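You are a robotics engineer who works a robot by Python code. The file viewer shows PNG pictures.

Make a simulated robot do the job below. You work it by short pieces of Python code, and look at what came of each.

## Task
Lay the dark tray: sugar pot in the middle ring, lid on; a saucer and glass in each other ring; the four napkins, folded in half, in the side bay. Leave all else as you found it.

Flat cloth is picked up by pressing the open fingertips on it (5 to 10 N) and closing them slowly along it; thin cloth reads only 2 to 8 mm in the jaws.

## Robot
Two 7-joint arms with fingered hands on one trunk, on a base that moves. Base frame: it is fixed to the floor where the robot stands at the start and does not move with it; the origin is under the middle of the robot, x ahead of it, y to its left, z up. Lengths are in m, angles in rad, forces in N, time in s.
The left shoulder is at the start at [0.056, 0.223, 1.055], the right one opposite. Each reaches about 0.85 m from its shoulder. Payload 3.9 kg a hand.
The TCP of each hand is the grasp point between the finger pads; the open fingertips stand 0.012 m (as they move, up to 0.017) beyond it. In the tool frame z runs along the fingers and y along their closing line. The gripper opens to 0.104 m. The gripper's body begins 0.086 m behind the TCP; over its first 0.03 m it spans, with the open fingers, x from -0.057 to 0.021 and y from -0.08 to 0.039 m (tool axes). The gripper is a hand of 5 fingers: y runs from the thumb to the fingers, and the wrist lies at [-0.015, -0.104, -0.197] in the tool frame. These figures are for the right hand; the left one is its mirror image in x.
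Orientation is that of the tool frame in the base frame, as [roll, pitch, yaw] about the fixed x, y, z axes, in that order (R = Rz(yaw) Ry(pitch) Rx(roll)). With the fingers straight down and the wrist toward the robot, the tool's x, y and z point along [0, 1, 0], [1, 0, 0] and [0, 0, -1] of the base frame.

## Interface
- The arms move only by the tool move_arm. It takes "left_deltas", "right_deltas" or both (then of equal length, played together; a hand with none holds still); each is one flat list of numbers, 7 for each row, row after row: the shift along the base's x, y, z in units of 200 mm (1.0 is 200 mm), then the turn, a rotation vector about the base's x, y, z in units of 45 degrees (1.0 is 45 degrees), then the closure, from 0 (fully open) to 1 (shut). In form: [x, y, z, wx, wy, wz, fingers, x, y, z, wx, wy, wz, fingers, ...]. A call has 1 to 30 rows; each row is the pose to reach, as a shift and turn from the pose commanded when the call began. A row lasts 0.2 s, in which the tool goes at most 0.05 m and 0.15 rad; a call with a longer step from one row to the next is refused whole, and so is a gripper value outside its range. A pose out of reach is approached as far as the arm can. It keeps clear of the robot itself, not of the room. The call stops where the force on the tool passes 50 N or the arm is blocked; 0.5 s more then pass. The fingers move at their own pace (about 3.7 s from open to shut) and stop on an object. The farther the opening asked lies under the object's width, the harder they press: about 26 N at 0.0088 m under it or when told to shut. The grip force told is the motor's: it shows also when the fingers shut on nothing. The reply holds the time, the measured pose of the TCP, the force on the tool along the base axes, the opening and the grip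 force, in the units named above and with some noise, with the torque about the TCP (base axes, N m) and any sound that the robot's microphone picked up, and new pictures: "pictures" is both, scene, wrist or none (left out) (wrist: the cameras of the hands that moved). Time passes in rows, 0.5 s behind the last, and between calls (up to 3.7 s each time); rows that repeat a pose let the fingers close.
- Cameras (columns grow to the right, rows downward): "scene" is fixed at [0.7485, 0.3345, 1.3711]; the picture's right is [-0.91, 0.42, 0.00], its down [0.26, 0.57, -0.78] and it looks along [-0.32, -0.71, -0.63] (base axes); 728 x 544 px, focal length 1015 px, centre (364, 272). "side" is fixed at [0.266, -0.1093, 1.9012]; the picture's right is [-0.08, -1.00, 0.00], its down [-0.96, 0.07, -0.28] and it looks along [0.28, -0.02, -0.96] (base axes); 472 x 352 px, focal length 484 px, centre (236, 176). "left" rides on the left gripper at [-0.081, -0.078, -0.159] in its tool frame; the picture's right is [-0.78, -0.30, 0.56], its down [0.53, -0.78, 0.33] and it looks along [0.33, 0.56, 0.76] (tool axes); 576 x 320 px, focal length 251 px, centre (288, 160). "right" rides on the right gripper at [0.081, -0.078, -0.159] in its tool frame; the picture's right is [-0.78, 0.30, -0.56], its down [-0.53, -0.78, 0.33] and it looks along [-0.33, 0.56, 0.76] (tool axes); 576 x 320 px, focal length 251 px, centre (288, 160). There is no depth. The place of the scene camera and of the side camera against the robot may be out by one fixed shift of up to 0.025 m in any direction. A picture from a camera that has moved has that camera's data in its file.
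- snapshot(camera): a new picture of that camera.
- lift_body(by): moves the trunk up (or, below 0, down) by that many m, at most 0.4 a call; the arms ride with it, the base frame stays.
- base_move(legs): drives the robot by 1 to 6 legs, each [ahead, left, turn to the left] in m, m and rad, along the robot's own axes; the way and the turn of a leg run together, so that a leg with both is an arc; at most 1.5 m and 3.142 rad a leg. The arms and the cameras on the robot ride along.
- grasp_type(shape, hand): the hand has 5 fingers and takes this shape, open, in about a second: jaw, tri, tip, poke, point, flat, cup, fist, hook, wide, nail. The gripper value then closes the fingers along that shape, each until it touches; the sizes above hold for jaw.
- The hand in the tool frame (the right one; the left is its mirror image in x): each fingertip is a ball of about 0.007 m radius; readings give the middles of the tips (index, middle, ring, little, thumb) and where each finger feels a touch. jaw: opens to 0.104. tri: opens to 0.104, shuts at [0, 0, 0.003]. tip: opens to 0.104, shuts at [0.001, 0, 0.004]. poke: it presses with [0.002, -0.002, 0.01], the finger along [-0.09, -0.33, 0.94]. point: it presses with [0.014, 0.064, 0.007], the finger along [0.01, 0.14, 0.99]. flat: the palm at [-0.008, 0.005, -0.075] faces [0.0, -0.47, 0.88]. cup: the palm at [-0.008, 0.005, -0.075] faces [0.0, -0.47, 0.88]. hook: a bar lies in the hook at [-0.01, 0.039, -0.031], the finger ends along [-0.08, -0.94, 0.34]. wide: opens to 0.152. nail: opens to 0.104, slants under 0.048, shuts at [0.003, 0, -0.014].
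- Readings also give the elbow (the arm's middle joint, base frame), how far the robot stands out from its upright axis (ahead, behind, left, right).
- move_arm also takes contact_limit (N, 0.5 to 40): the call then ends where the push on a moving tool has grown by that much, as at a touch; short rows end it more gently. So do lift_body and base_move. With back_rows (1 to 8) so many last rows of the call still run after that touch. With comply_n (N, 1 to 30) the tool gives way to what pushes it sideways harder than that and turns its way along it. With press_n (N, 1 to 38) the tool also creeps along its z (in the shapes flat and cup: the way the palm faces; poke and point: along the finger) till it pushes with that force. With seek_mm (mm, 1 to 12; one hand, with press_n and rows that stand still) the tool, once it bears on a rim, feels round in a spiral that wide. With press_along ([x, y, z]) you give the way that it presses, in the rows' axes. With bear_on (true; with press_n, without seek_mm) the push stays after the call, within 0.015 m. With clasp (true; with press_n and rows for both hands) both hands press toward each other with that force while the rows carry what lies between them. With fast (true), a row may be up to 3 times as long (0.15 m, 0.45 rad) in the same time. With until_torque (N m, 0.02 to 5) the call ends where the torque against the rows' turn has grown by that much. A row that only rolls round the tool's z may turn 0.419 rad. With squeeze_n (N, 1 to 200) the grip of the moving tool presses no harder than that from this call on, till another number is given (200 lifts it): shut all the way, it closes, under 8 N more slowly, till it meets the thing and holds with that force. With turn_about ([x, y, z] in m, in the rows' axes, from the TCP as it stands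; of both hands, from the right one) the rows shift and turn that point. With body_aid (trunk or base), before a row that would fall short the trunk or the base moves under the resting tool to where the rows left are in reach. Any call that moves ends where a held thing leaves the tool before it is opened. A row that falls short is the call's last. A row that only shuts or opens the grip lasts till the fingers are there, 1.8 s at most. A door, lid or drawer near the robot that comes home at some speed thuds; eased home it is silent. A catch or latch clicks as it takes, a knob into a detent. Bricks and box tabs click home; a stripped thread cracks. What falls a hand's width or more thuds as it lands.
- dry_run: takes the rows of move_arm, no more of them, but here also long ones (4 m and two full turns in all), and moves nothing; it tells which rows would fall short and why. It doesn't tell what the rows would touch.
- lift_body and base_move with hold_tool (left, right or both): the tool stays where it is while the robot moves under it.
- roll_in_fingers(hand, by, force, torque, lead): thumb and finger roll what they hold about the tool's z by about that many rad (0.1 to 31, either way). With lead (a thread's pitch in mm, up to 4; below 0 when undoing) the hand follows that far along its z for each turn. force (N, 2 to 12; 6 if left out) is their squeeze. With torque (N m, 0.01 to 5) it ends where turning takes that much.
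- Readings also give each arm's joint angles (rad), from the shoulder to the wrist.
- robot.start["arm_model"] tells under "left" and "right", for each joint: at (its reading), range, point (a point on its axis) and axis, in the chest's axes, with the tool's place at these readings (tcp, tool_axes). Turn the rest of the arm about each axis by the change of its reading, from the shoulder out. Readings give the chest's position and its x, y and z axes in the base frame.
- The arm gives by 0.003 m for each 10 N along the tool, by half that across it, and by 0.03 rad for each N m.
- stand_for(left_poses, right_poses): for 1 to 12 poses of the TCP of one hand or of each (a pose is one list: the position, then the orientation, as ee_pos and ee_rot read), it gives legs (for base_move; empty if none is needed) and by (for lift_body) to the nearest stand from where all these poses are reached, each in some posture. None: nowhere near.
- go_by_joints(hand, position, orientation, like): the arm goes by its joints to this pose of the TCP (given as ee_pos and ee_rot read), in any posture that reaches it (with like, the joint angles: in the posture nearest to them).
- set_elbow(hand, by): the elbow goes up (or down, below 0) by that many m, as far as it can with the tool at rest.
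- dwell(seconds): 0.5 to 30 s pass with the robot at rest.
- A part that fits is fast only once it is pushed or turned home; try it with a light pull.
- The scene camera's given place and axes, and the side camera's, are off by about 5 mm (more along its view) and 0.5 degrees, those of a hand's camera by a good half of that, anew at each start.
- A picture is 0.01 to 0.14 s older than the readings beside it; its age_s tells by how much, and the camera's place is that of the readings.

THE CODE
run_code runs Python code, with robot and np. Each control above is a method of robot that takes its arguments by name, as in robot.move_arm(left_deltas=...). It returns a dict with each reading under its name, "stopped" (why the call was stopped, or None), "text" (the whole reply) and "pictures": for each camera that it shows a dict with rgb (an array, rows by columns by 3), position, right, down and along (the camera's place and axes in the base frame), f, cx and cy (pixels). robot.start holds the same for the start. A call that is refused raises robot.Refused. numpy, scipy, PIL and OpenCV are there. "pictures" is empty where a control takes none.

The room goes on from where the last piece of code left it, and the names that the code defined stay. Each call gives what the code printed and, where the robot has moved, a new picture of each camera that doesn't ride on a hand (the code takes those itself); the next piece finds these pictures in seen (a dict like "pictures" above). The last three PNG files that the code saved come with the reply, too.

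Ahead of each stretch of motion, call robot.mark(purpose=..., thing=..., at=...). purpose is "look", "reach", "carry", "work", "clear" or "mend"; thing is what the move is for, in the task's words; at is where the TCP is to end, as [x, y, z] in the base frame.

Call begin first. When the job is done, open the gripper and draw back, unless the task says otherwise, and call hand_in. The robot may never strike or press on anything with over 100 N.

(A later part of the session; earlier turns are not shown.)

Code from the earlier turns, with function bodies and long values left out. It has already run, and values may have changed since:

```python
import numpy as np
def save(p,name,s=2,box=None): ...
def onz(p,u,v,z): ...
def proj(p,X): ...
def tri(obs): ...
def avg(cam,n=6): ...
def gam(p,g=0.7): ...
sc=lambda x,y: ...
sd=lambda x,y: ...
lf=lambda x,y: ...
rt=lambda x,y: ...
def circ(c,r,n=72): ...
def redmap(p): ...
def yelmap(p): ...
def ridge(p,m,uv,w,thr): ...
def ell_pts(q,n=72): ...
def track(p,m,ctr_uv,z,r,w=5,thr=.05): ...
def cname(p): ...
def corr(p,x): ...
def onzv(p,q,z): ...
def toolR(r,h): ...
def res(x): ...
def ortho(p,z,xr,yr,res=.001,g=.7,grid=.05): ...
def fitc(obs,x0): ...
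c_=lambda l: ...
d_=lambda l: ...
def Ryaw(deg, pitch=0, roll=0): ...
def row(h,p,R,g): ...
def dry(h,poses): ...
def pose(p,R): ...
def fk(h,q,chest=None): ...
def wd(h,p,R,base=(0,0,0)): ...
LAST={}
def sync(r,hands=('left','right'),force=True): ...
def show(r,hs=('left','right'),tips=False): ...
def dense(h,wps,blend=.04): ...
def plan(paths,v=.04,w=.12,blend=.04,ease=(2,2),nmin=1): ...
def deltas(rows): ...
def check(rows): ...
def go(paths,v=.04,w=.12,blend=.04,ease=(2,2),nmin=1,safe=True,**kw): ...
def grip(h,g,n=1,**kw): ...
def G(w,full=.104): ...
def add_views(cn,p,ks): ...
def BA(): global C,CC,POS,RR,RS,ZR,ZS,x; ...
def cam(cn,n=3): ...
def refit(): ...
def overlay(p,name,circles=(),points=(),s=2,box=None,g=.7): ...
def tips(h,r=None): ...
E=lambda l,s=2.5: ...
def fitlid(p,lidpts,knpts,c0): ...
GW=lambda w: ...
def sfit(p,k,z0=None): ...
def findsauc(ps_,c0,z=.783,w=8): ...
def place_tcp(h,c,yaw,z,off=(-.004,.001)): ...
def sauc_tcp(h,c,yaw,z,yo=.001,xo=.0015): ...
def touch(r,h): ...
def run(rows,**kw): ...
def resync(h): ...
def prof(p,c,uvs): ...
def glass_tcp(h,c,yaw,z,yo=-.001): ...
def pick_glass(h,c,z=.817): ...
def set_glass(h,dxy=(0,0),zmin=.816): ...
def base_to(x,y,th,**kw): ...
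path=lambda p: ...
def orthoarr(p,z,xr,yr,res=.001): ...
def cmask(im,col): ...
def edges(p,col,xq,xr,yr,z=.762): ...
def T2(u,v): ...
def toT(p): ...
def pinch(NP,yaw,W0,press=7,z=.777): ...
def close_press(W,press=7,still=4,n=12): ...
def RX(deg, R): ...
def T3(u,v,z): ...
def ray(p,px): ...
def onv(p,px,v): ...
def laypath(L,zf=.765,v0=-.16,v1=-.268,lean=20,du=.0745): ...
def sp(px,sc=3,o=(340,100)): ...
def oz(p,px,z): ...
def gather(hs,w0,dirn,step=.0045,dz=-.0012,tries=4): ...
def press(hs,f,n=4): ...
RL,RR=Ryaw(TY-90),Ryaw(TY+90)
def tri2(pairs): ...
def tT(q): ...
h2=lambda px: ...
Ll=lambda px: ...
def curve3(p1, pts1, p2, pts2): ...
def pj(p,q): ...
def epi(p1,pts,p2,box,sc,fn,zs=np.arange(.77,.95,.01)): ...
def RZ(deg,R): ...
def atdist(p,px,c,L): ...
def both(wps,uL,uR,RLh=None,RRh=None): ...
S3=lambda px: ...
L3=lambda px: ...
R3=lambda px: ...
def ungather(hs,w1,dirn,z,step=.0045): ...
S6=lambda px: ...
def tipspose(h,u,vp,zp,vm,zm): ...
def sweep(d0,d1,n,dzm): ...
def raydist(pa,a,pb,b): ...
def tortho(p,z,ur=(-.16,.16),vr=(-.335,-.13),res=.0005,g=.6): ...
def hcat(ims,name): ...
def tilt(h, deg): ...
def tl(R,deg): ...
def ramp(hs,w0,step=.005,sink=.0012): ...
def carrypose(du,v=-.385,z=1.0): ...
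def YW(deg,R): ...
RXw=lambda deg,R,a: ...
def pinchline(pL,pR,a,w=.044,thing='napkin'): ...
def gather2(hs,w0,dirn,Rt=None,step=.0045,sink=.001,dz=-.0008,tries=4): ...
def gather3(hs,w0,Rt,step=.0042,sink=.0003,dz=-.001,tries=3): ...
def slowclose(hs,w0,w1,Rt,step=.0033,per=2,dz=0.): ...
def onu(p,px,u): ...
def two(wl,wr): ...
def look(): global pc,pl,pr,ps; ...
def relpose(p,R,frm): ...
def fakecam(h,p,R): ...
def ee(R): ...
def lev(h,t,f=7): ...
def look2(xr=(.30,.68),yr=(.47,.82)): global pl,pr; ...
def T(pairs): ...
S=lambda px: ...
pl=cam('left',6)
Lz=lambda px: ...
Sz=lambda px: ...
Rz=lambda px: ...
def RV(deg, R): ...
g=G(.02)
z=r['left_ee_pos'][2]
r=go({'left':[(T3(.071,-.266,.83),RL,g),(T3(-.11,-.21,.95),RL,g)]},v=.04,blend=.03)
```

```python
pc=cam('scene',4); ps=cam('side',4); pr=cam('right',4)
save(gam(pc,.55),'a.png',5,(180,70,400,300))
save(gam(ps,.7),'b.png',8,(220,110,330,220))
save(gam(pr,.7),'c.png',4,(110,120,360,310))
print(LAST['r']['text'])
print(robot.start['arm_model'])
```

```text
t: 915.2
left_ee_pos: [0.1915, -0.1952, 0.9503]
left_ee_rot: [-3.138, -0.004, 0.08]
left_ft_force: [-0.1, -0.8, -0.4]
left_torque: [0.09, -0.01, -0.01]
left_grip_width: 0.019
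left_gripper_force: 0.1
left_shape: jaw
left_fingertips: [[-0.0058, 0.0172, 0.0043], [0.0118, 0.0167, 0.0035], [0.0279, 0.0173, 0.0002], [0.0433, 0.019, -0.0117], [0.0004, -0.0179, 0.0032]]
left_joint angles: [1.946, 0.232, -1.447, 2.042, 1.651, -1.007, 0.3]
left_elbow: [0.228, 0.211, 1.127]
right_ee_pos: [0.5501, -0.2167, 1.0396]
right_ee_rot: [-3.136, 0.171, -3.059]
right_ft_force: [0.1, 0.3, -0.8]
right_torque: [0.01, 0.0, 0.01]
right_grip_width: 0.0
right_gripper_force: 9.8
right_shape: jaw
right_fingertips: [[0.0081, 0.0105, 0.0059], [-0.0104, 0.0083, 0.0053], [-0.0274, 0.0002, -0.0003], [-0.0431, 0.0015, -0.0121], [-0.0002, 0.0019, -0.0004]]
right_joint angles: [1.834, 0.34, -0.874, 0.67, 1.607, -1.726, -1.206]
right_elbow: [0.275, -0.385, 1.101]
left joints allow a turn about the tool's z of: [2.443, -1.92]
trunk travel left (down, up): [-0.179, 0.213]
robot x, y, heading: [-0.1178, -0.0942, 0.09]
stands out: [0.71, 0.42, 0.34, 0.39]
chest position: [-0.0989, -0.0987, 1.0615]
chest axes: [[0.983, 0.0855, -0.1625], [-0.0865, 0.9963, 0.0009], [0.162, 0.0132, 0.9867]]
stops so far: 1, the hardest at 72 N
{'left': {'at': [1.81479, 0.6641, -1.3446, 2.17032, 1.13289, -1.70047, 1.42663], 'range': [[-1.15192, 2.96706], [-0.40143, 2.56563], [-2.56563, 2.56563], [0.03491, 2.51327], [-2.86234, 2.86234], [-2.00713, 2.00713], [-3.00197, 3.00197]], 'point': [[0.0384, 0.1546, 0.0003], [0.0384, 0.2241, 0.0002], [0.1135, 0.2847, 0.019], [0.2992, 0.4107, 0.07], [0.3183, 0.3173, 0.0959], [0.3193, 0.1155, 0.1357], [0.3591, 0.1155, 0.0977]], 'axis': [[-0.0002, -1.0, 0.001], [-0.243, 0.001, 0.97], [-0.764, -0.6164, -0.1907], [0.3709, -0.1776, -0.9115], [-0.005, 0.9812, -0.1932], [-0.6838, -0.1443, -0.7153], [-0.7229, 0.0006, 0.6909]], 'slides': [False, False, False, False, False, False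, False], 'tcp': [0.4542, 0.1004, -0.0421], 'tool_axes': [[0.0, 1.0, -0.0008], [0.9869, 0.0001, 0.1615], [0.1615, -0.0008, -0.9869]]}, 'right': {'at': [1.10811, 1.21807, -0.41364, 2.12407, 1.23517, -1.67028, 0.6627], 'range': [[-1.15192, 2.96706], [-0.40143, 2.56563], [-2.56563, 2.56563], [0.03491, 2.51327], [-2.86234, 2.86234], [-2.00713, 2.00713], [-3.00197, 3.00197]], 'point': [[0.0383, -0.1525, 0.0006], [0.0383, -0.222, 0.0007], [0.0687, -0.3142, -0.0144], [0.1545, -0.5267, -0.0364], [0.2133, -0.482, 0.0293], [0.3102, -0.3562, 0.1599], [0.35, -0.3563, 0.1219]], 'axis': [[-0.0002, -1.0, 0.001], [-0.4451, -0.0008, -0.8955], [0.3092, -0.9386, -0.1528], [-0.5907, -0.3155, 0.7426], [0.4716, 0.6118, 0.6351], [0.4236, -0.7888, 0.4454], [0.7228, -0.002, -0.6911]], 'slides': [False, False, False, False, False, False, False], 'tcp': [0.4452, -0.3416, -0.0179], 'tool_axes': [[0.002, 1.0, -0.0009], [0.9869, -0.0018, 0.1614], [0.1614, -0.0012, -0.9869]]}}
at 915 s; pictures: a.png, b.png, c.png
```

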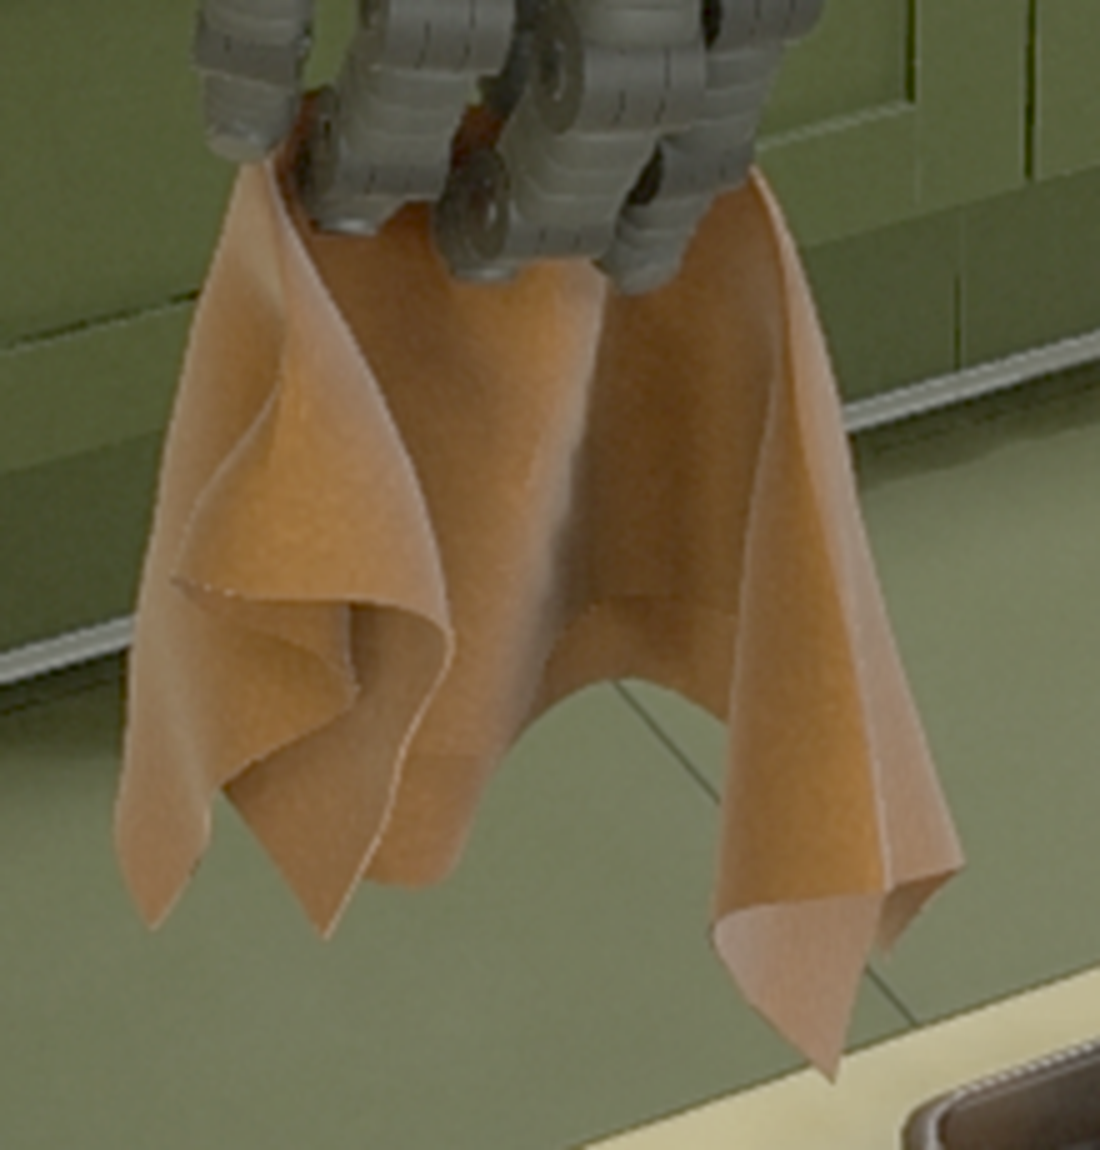

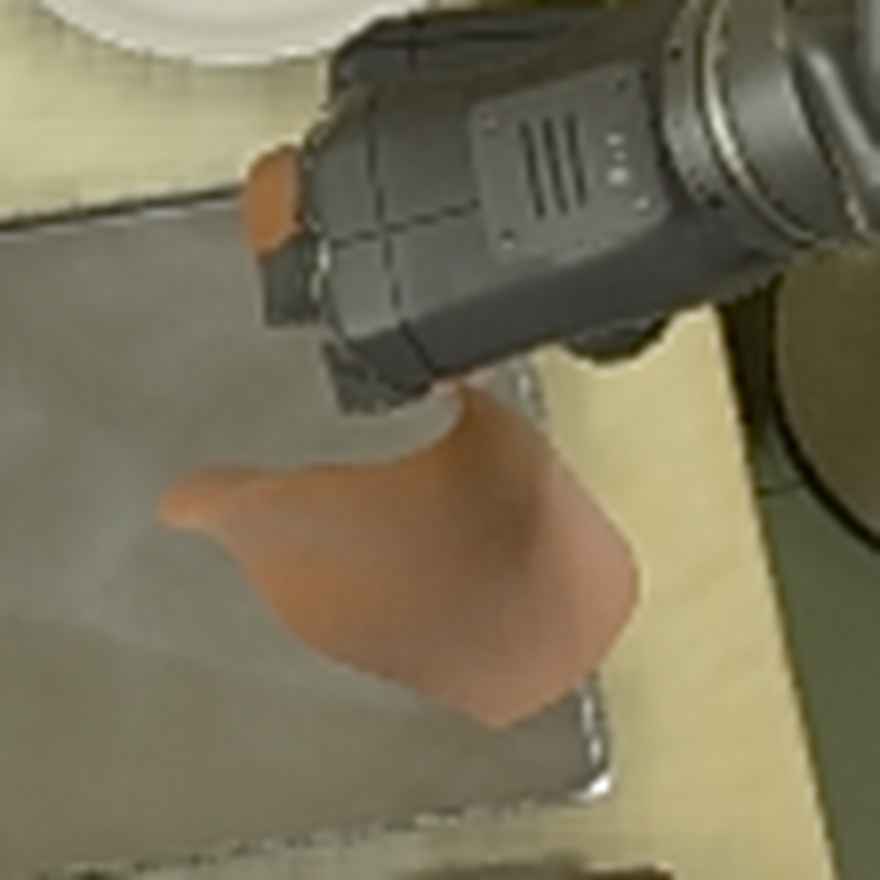

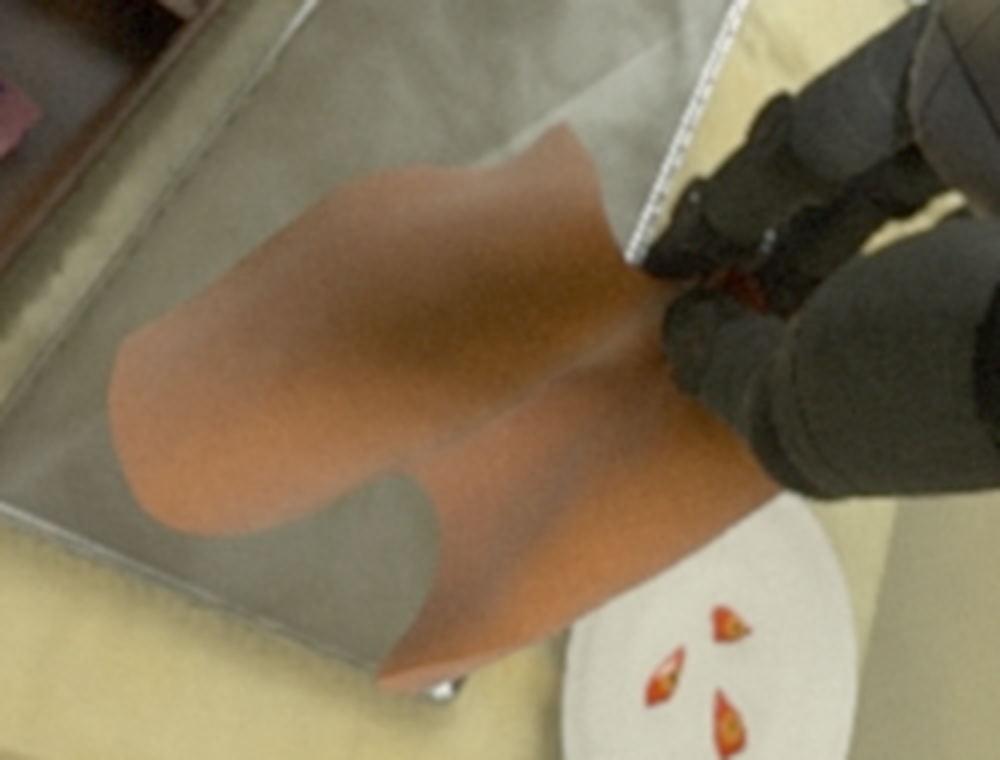

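```python
A_=lambda px: sp(px,5,(180,70)); B_=lambda px: sp(px,8,(220,110)); C_=lambda px: sp(px,4,(110,120))
print('A',T([(pc,A_((833,1082))),(pr,C_((563,122)))]),T([(pc,A_((833,1082))),(ps,B_((160,510)))]))
print('hem near A',T([(pc,A_((715,930))),(pr,C_((563,122)))]),T([(pc,A_((715,930))),(ps,B_((160,510)))]),T([(pc,A_((715,930))),(ps,B_((160,510))),(pr,C_((563,122)))]))
print('hem2',T([(pc,A_((887,890))),(pr,C_((380,170)))]),T([(pc,A_((887,890))),(ps,B_((310,640)))]))
print('hem3',T([(pc,A_((962,865))),(pr,C_((122,345)))]),T([(pc,A_((962,865))),(ps,B_((500,727)))]))
for v in (-.19,-.21,-.23,-.25): print(v,onv(pc,A_((833,1082)),v))
for v in (-.28,-.30,-.32): print(v,onv(pc,A_((885,955)),v))
```

```text
A (array([ 0.242, -0.177,  0.942]), array([0.0035, 0.0035])) (array([ 0.242, -0.188,  0.935]), array([0.0017, 0.0017]))
hem near A (array([ 0.243, -0.191,  0.958]), array([0.0115, 0.0115])) (array([ 0.245, -0.193,  0.955]), array([0.0087, 0.0087])) (array([ 0.241, -0.19 ,  0.957]), array([0.0136, 0.0041, 0.0095]))
hem2 (array([ 0.207, -0.221,  0.932]), array([0.0058, 0.0058])) (array([ 0.208, -0.224,  0.928]), array([0.0038, 0.0038]))
hem3 (array([ 0.176, -0.277,  0.888]), array([0.0053, 0.0053])) (array([ 0.179, -0.268,  0.896]), array([0.0033, 0.0033]))
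-0.19 [ 0.2391 -0.19    0.9317]
-0.21 [ 0.2286 -0.21    0.913 ]
-0.23 [ 0.2181 -0.23    0.8943]
-0.25 [ 0.2075 -0.25    0.8756]
-0.28 [ 0.1823 -0.28    0.8698]
-0.3 [ 0.1714 -0.3     0.8519]
-0.32 [ 0.1606 -0.32    0.834 ]
at 915 s; pictures: none, as the robot has not moved
```

```python
for pit in (70,90,110):
    R=RV(-pit,RL)
    print(pit,R.round(2).tolist())
    rows=plan({'left':[(T3(.06,-.27,1.0),R,G(.06)),(T3(.19,-.28,1.0),R,G(.06))],'right':[(T3(.245,-.26,1.15),RV(-10,RR),1)]})
    print(check(rows))
```

```text
70 [[0.34, 0.08, 0.94], [0.03, -1.0, 0.07], [0.94, -0.0, -0.34]]
(16, ['right hand would fall short: row 10, 11, 12, 13, 14, 15, 16 (row 10: the arm is stretched; short by 0.004 m and 0.0 rad; the last pose is in reach with the trunk moved by 0.2 m; with body_aid the robot looks for a place from which the rows are in reach)'])
90 [[0.0, 0.08, 1.0], [-0.0, -1.0, 0.08], [1.0, -0.0, -0.0]]
(19, ['right hand would fall short: row 12, 13, 14, 15, 16, 17, 18, 19 (row 12: the arm is stretched; short by 0.005 m and 0.0 rad; the last pose is in reach with the trunk moved by 0.2 m; with body_aid the robot looks for a place from which the rows are in reach)'])
110 [[-0.34, 0.08, 0.94], [-0.03, -1.0, 0.07], [0.94, -0.0, 0.34]]
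(22, ['right hand would fall short: row 14, 15, 16, 17, 18, 19, 20, 21, 22 (row 14: joint 4 at its end (1 is at the shoulder); short by 0.006 m and 0.0 rad; the last pose is in reach with the trunk moved by 0.2 m; with body_aid the robot looks for a place from which the rows are in reach)'])
at 915 s; pictures: scene, side
```

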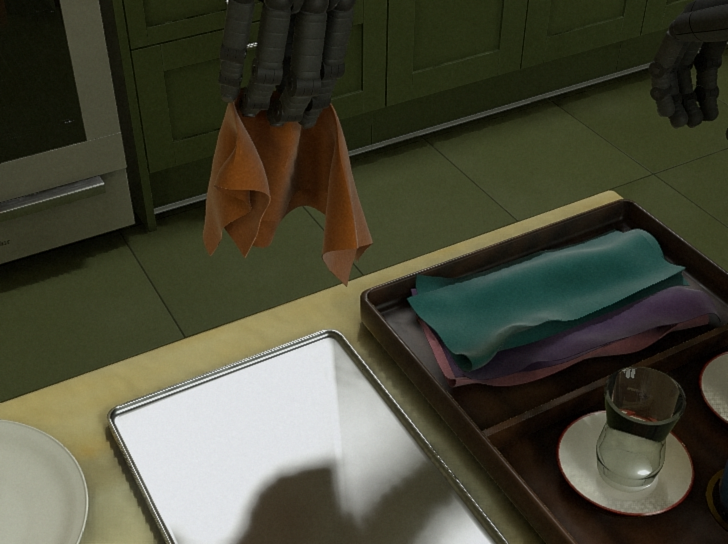

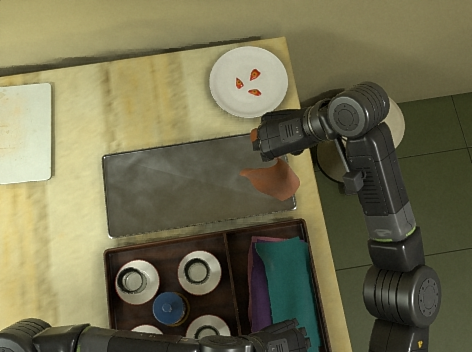

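```python
R90=RV(-90,RL)
for u,z,ro in ((.21,1.13,-10),(.21,1.13,-20),(.22,1.14,-25),(.19,1.14,-10),(.23,1.12,-20)):
    rows=plan({'left':[(T3(.04,-.27,.98),R90,G(.06))],'right':[(T3(u,-.26,z),RV(ro,RR),1)]})
    print(u,z,ro,check(rows))
print(robot.dry_run(**deltas({h:l for h,l in rows.items()}))['text'])
```

```text
0.21 1.13 -10 (16, ['every row is in reach'])
0.21 1.13 -20 (16, ['every row is in reach'])
0.22 1.14 -25 (16, ['every row is in reach'])
0.19 1.14 -10 (16, ['every row is in reach'])
0.23 1.12 -20 (16, ['every row is in reach'])
every row is in reach
left fingertips at the last pose, as now bent (base frame): [[0.352, -0.259, 0.974], [0.352, -0.259, 0.991], [0.348, -0.26, 1.008], [0.336, -0.263, 1.023], [0.348, -0.225, 0.98]]
right fingertips at the last pose, as now bent (base frame): [[0.529, -0.208, 1.111], [0.546, -0.209, 1.119], [0.561, -0.216, 1.129], [0.571, -0.213, 1.146], [0.535, -0.216, 1.12]]
at 915 s; pictures: scene, side
```

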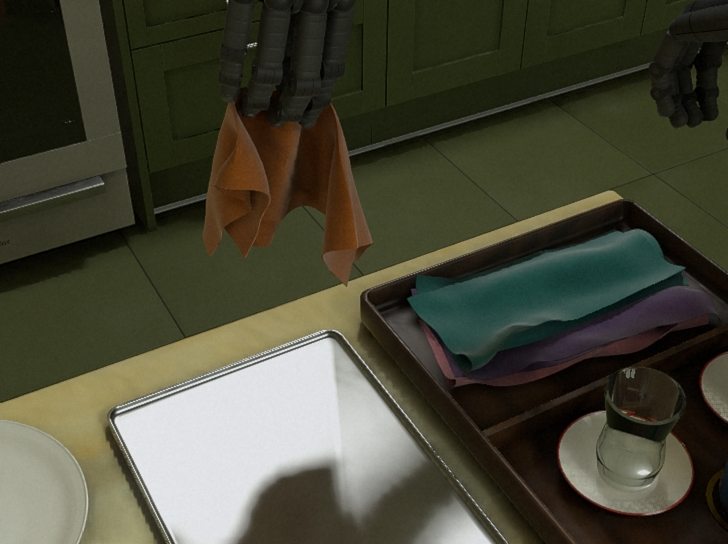

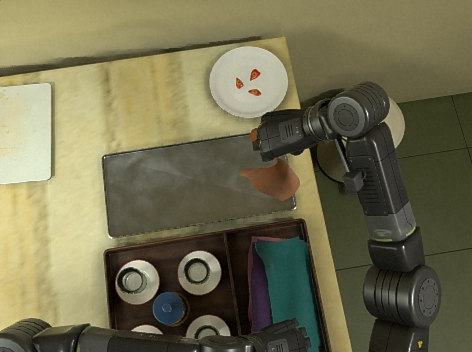

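```python
robot.mark(purpose='reach',thing='orange napkin',at=T3(.04,-.28,.99).tolist())
r=go({'left':[(T3(.04,-.28,.99),R90,G(.06))],'right':[(T3(.21,-.26,1.14),RV(-14,RR),1)]})
show(r)
def look3(box=(180,0,480,300)):
    global ps,pc,pl,pr
    pc=cam('scene',3); ps=cam('side',3); pr=cam('right',3); pl=cam('left',3)
    save(gam(pc,.55),'a.png',4,box); save(gam(pl,.7),'b.png',2.5); save(gam(pr,.7),'c.png',2.5)
look3()
```

```text
t 918.9 stopped None
  left [0.3476, -0.2531, 0.9897] yaw -85.2 z [0.997 0.083 0.002] F [-0.2, -0.7, 0.5] w 0.0593 gf 0.1 elbow [0.243, 0.105, 1.097]
  right [0.5153, -0.2195, 1.1395] yaw 94.8 z [ 0.234  0.012 -0.972] F [-0.3, 0.0, -1.1] w 0.0 gf 10.0 elbow [0.264, -0.391, 1.146]
  > left joints allow a turn about the tool's z of: [1.047, -1.92]
  > right joints allow a turn about the tool's z of: [3.316, -0.175]
  > stops so far: 1, the hardest at 72 N
at 920 s; pictures: scene, side, a.png, b.png, c.png
```

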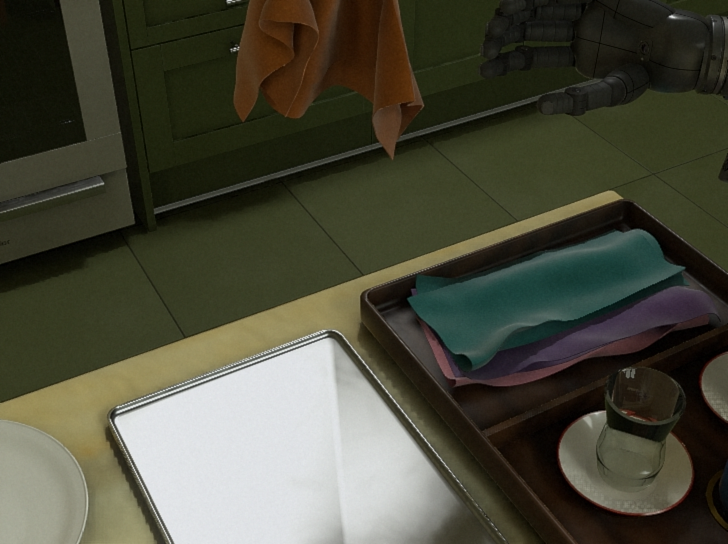

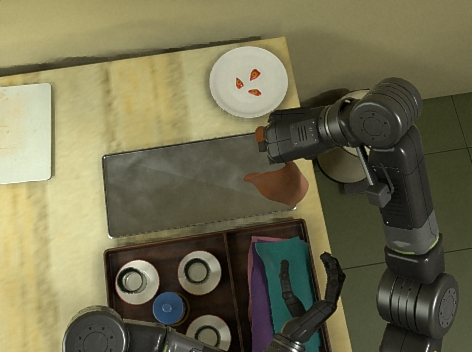

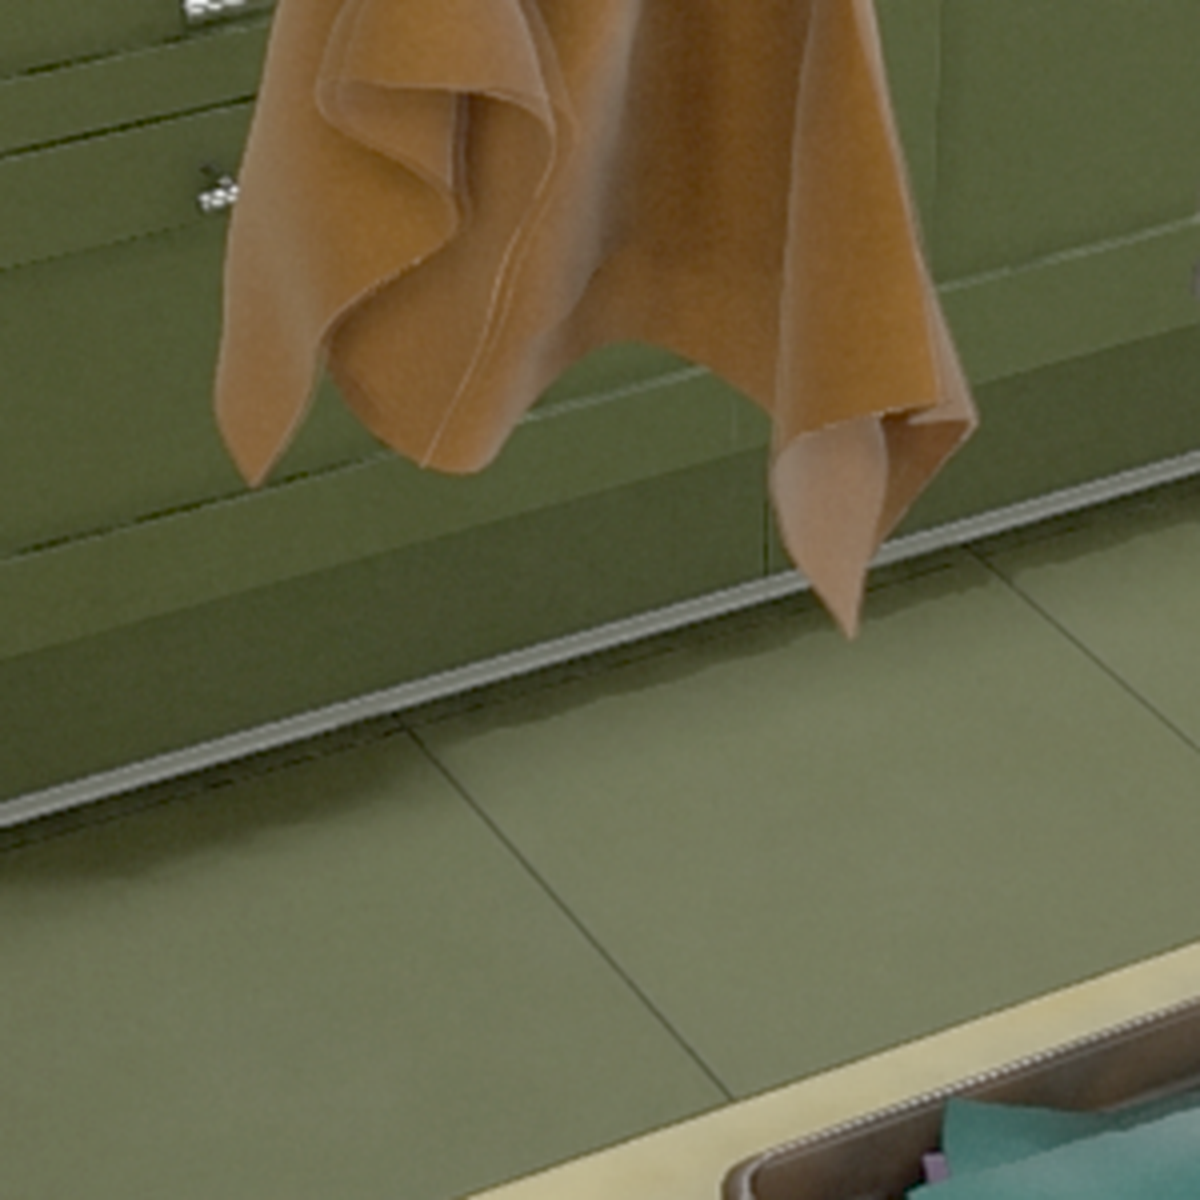

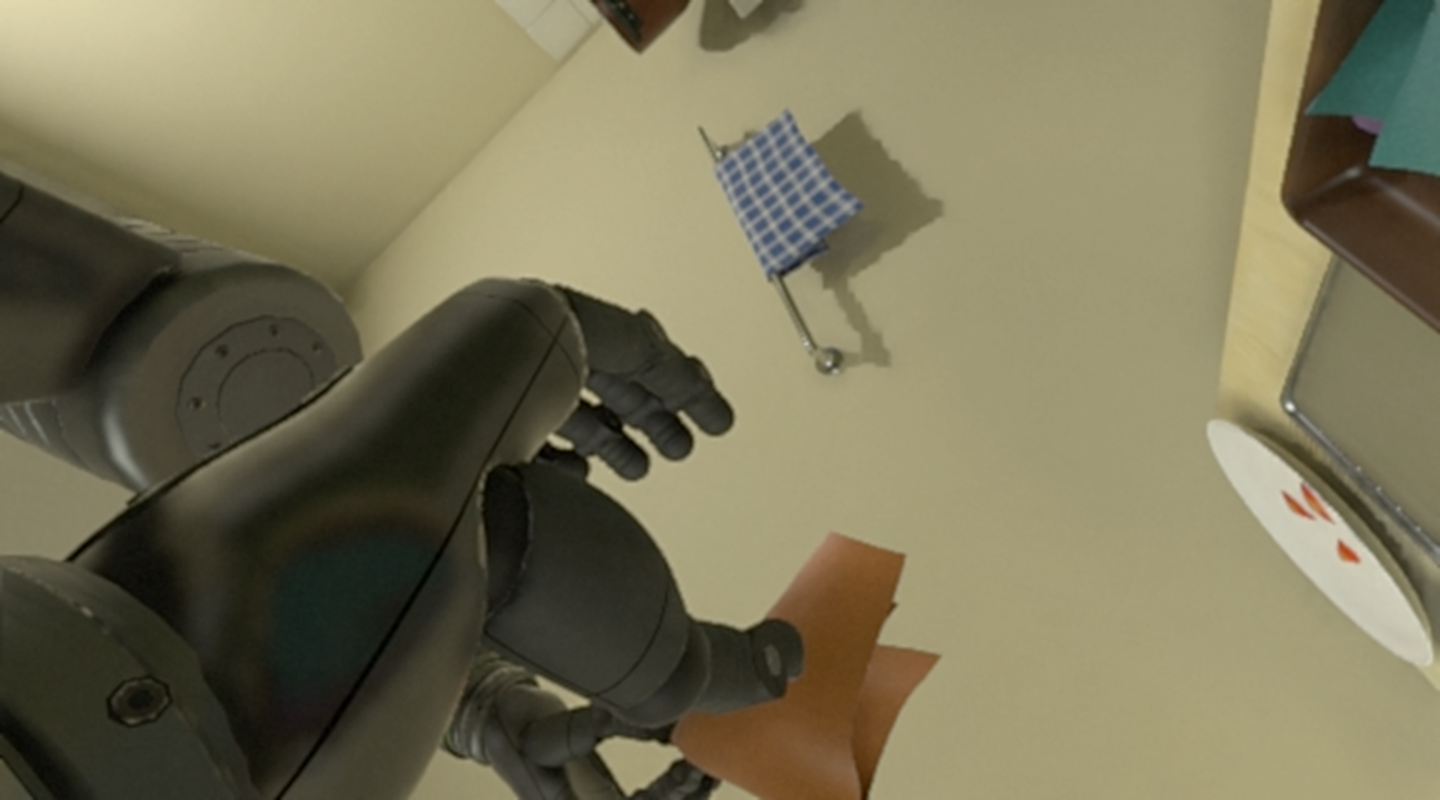

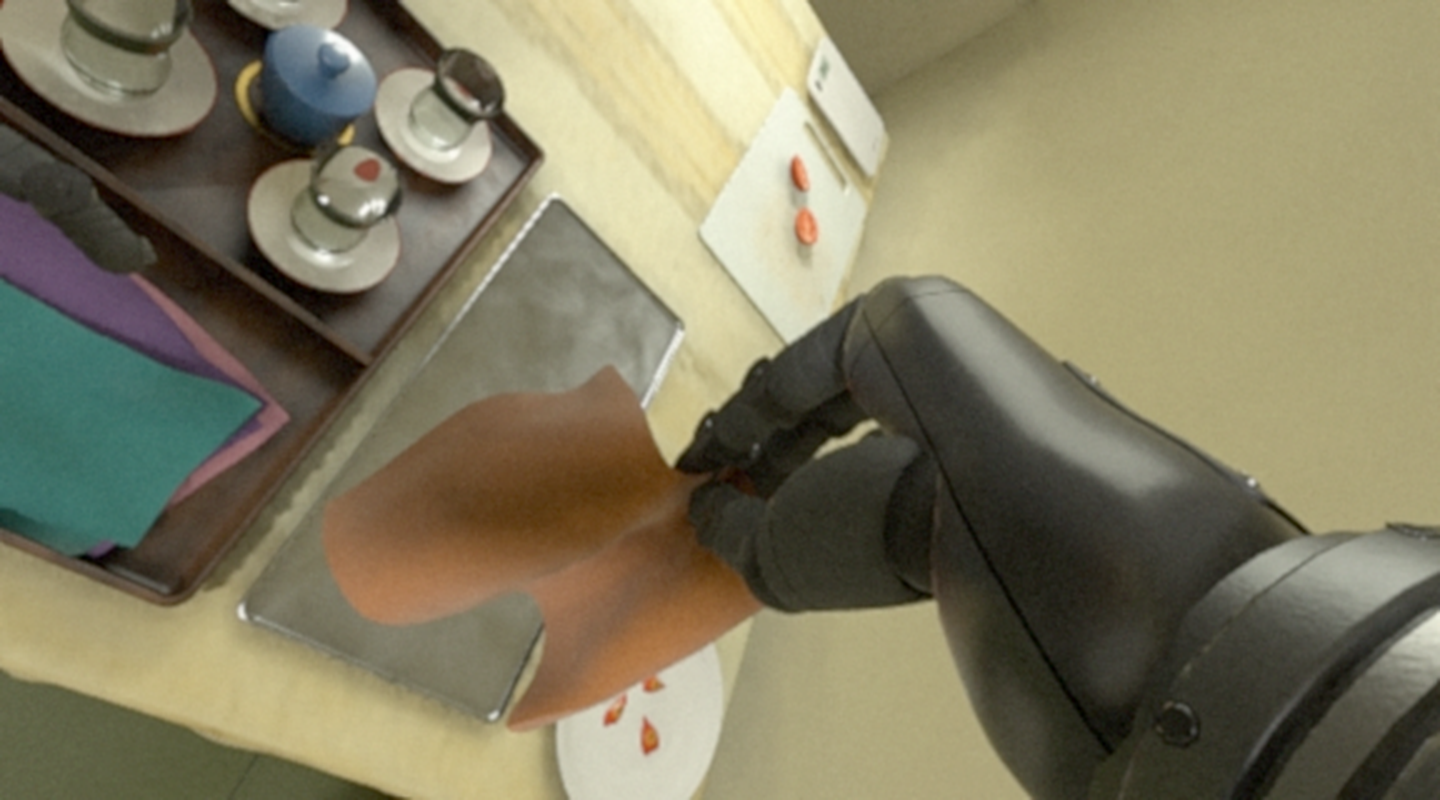

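```python
look3()
A_=lambda px: sp(px,4,(180,0)); H_=lambda px: sp(px,2.5,(0,0))
for n1,q1 in (('A',(853,638)),('h3',(975,420)),('B?',(875,560)),('h1',(775,450)),('h2',(935,405)),('farA',(425,465)),('farB',(255,488))):
    for n2,q2 in (('l1',(940,656)),('l2',(904,555)),('l3',(833,533)),('l4',(896,603))):
        t=T([(pc,A_(q1)),(pl,H_(q2))])
        if t[1][0]<.006: print(n1,n2,t)
save(gam(pl,.7),'b.png',7,(250,190,400,320))
save(gam(ps,.7),'c.png',8,(220,110,330,220))
```

```text
A l1 (array([ 0.175, -0.24 ,  0.984]), array([0.0001, 0.0001]))
h3 l3 (array([ 0.12 , -0.29 ,  0.988]), array([0.0001, 0.0001]))
B? l2 (array([ 0.149, -0.277,  0.972]), array([0.0001, 0.0001]))
B? l4 (array([ 0.158, -0.262,  0.985]), array([0.0019, 0.0019]))
h2 l3 (array([ 0.127, -0.293,  0.991]), array([0.0005, 0.0005]))
farA l2 (array([ 0.228, -0.301,  0.996]), array([0.0054, 0.0054]))
farA l4 (array([ 0.237, -0.281,  1.012]), array([0.0027, 0.0027]))
farB l2 (array([ 0.258, -0.307,  1.   ]), array([0.0022, 0.0022]))
farB l4 (array([ 0.266, -0.286,  1.016]), array([0.0005, 0.0005]))
at 920 s; pictures: a.png, b.png, c.png
```

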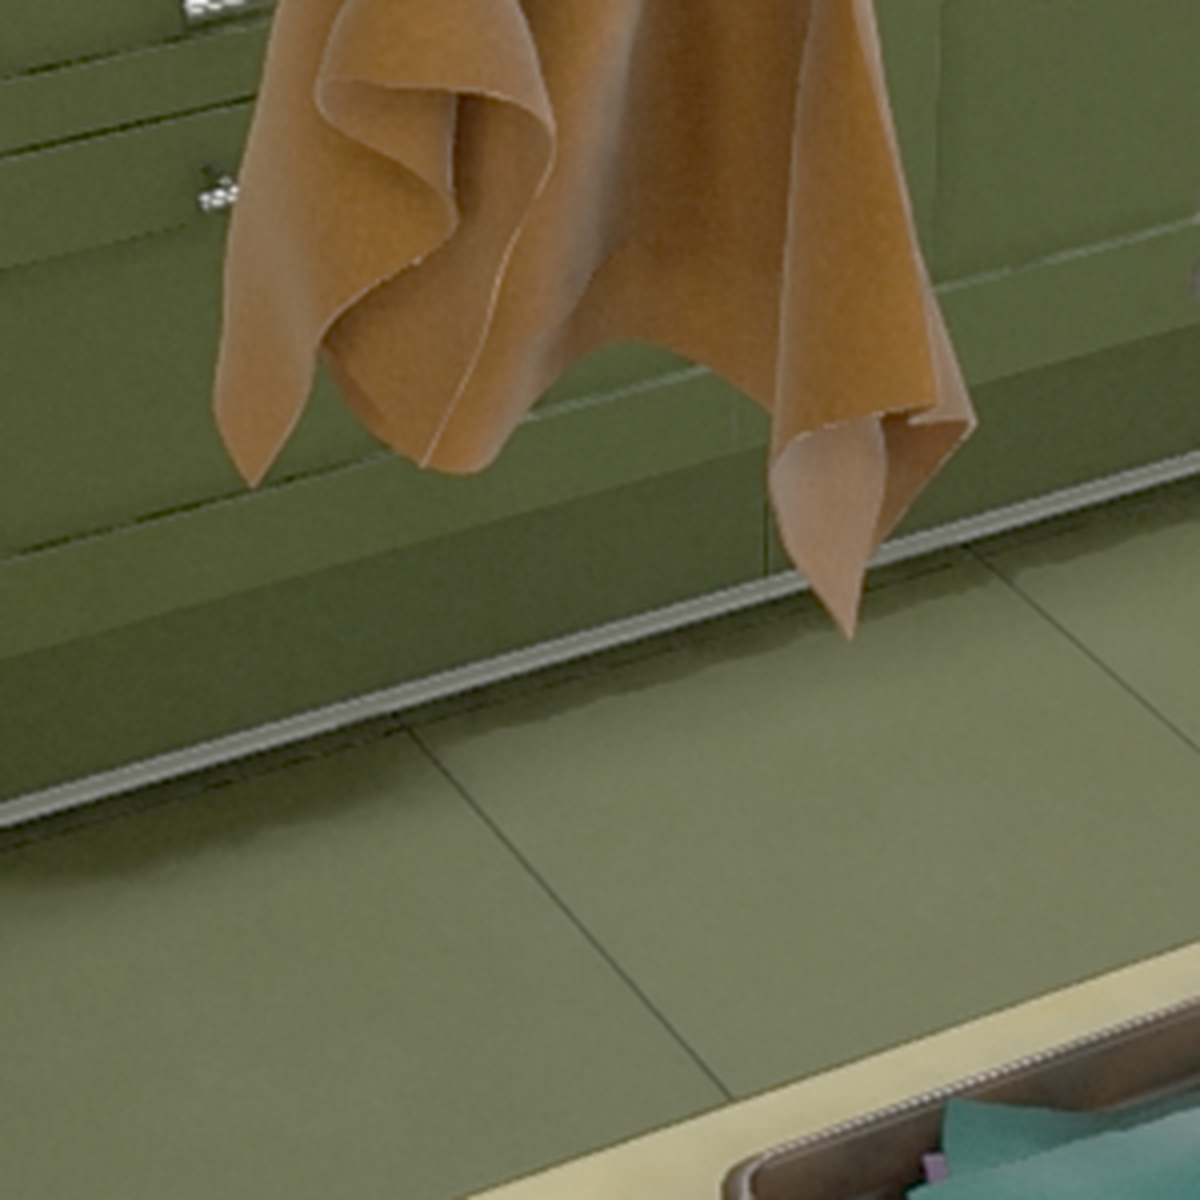

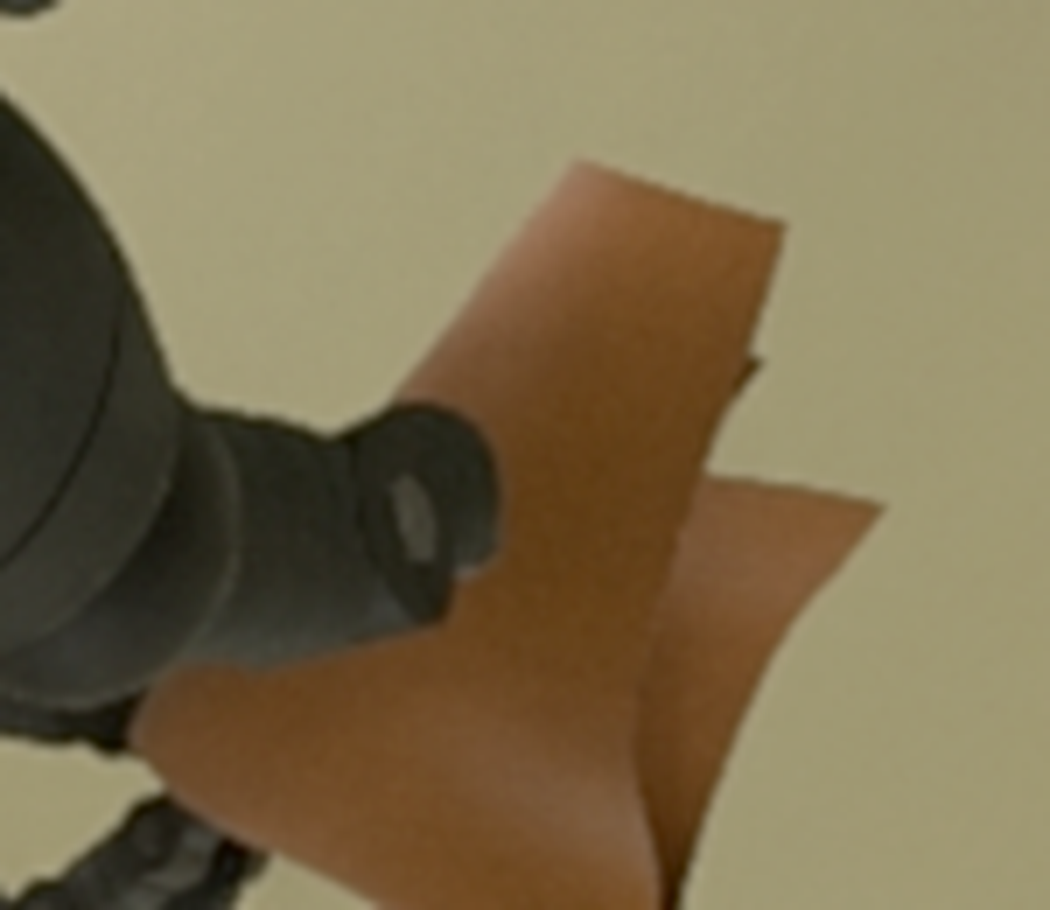

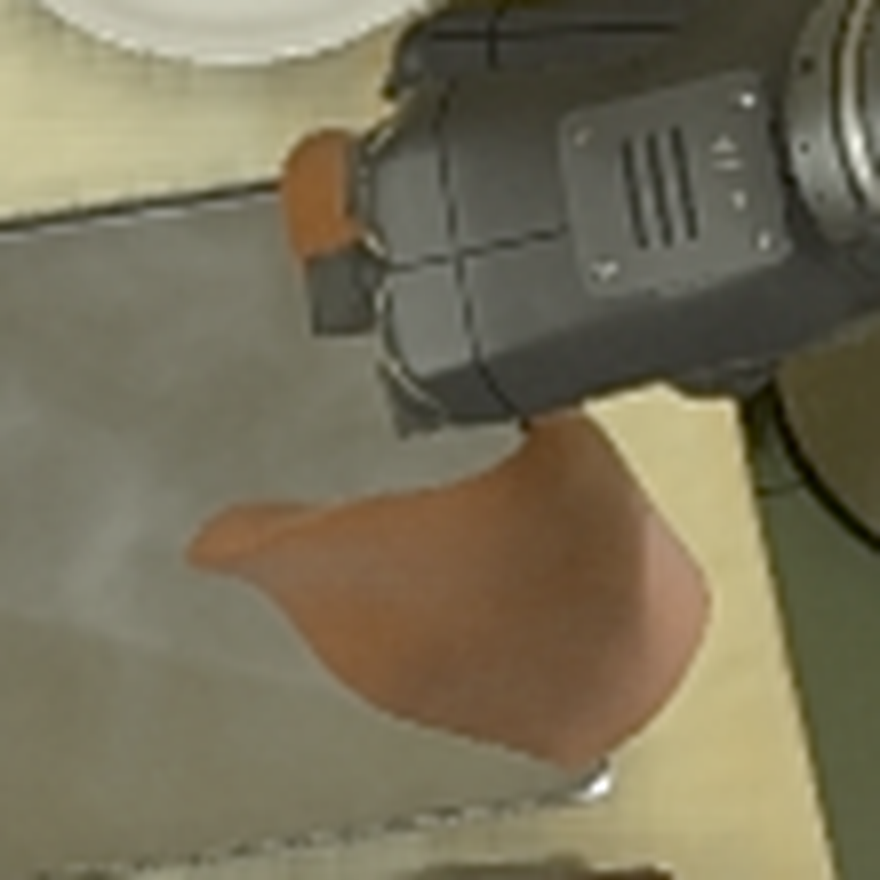

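```python
B_=lambda px: sp(px,8,(220,110))
obs={'scene':(pc,{'h3':A_((975,420)),'h2':A_((935,405)),'B?':A_((875,560)),'h1':A_((775,450))}),
 'left':(pl,{'l2':H_((904,555)),'l3':H_((833,533))}),
 'side':(ps,{'s1':B_((575,768)),'s2':B_((710,600)),'s0':B_((187,555))}),
 'right':(pr,{'r1':H_((325,510)),'r2':H_((390,622)),'r0':H_((610,366))})}
import itertools
for a1,a2 in itertools.combinations(obs,2):
    for n1,q1 in obs[a1][1].items():
        for n2,q2 in obs[a2][1].items():
            t=T([(obs[a1][0],q1),(obs[a2][0],q2)])
            if t[1][0]<.009: print(n1,n2,t)
pl1=cam('left',1); pr1=cam('right',1); pc1=cam('scene',1)
save(gam(pc,.55),'a.png',9,(350,60,450,170))
save(gam(pr,.7),'c.png',7,(110,130,300,300))
```

```text
h3 l3 (array([ 0.12 , -0.29 ,  0.988]), array([0.0001, 0.0001]))
h2 l3 (array([ 0.127, -0.293,  0.991]), array([0.0005, 0.0005]))
B? l2 (array([ 0.149, -0.277,  0.972]), array([0.0001, 0.0001]))
h1 l3 (array([ 0.156, -0.3  ,  0.993]), array([0.0063, 0.0063]))
h3 s1 (array([ 0.141, -0.267,  1.007]), array([0.0058, 0.0058]))
h3 s0 (array([ 0.193, -0.183,  1.062]), array([0.0041, 0.0041]))
h2 s1 (array([ 0.144, -0.27 ,  1.008]), array([0.002, 0.002]))
h2 s0 (array([ 0.196, -0.185,  1.063]), array([0.0009, 0.0009]))
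B? s1 (array([ 0.151, -0.275,  0.975]), array([0.0012, 0.0012]))
B? s0 (array([ 0.203, -0.188,  1.036]), array([0.0002, 0.0002]))
h3 r1 (array([ 0.137, -0.28 ,  0.998]), array([0.0088, 0.0088]))
h3 r0 (array([ 0.19 , -0.187,  1.058]), array([0.003, 0.003]))
h2 r1 (array([ 0.14 , -0.282,  1.   ]), array([0.0051, 0.0051]))
h2 r0 (array([ 0.192, -0.19 ,  1.059]), array([0.0001, 0.0001]))
B? r1 (array([ 0.148, -0.279,  0.971]), array([0.0009, 0.0009]))
B? r0 (array([ 0.204, -0.179,  1.041]), array([0.004, 0.004]))
l2 s1 (array([ 0.152, -0.277,  0.973]), array([0.001, 0.001]))
l3 s2 (array([ 0.181, -0.311,  1.007]), array([0.0006, 0.0006]))
l2 r1 (array([ 0.149, -0.279,  0.972]), array([0.0014, 0.0014]))
l3 r1 (array([ 0.143, -0.291,  0.996]), array([0.0067, 0.0067]))
l3 r2 (array([ 0.185, -0.312,  1.009]), array([0.0011, 0.0011]))
s1 r1 (array([ 0.153, -0.278,  0.962]), array([0.0018, 0.0018]))
s2 r2 (array([ 0.182, -0.31 ,  1.012]), array([0.0023, 0.0023]))
s2 r0 (array([ 0.137, -0.275,  1.184]), array([0.0023, 0.0023]))
s0 r0 (array([ 0.197, -0.186,  1.054]), array([0.0022, 0.0022]))
at 920 s; pictures: a.png, c.png
```

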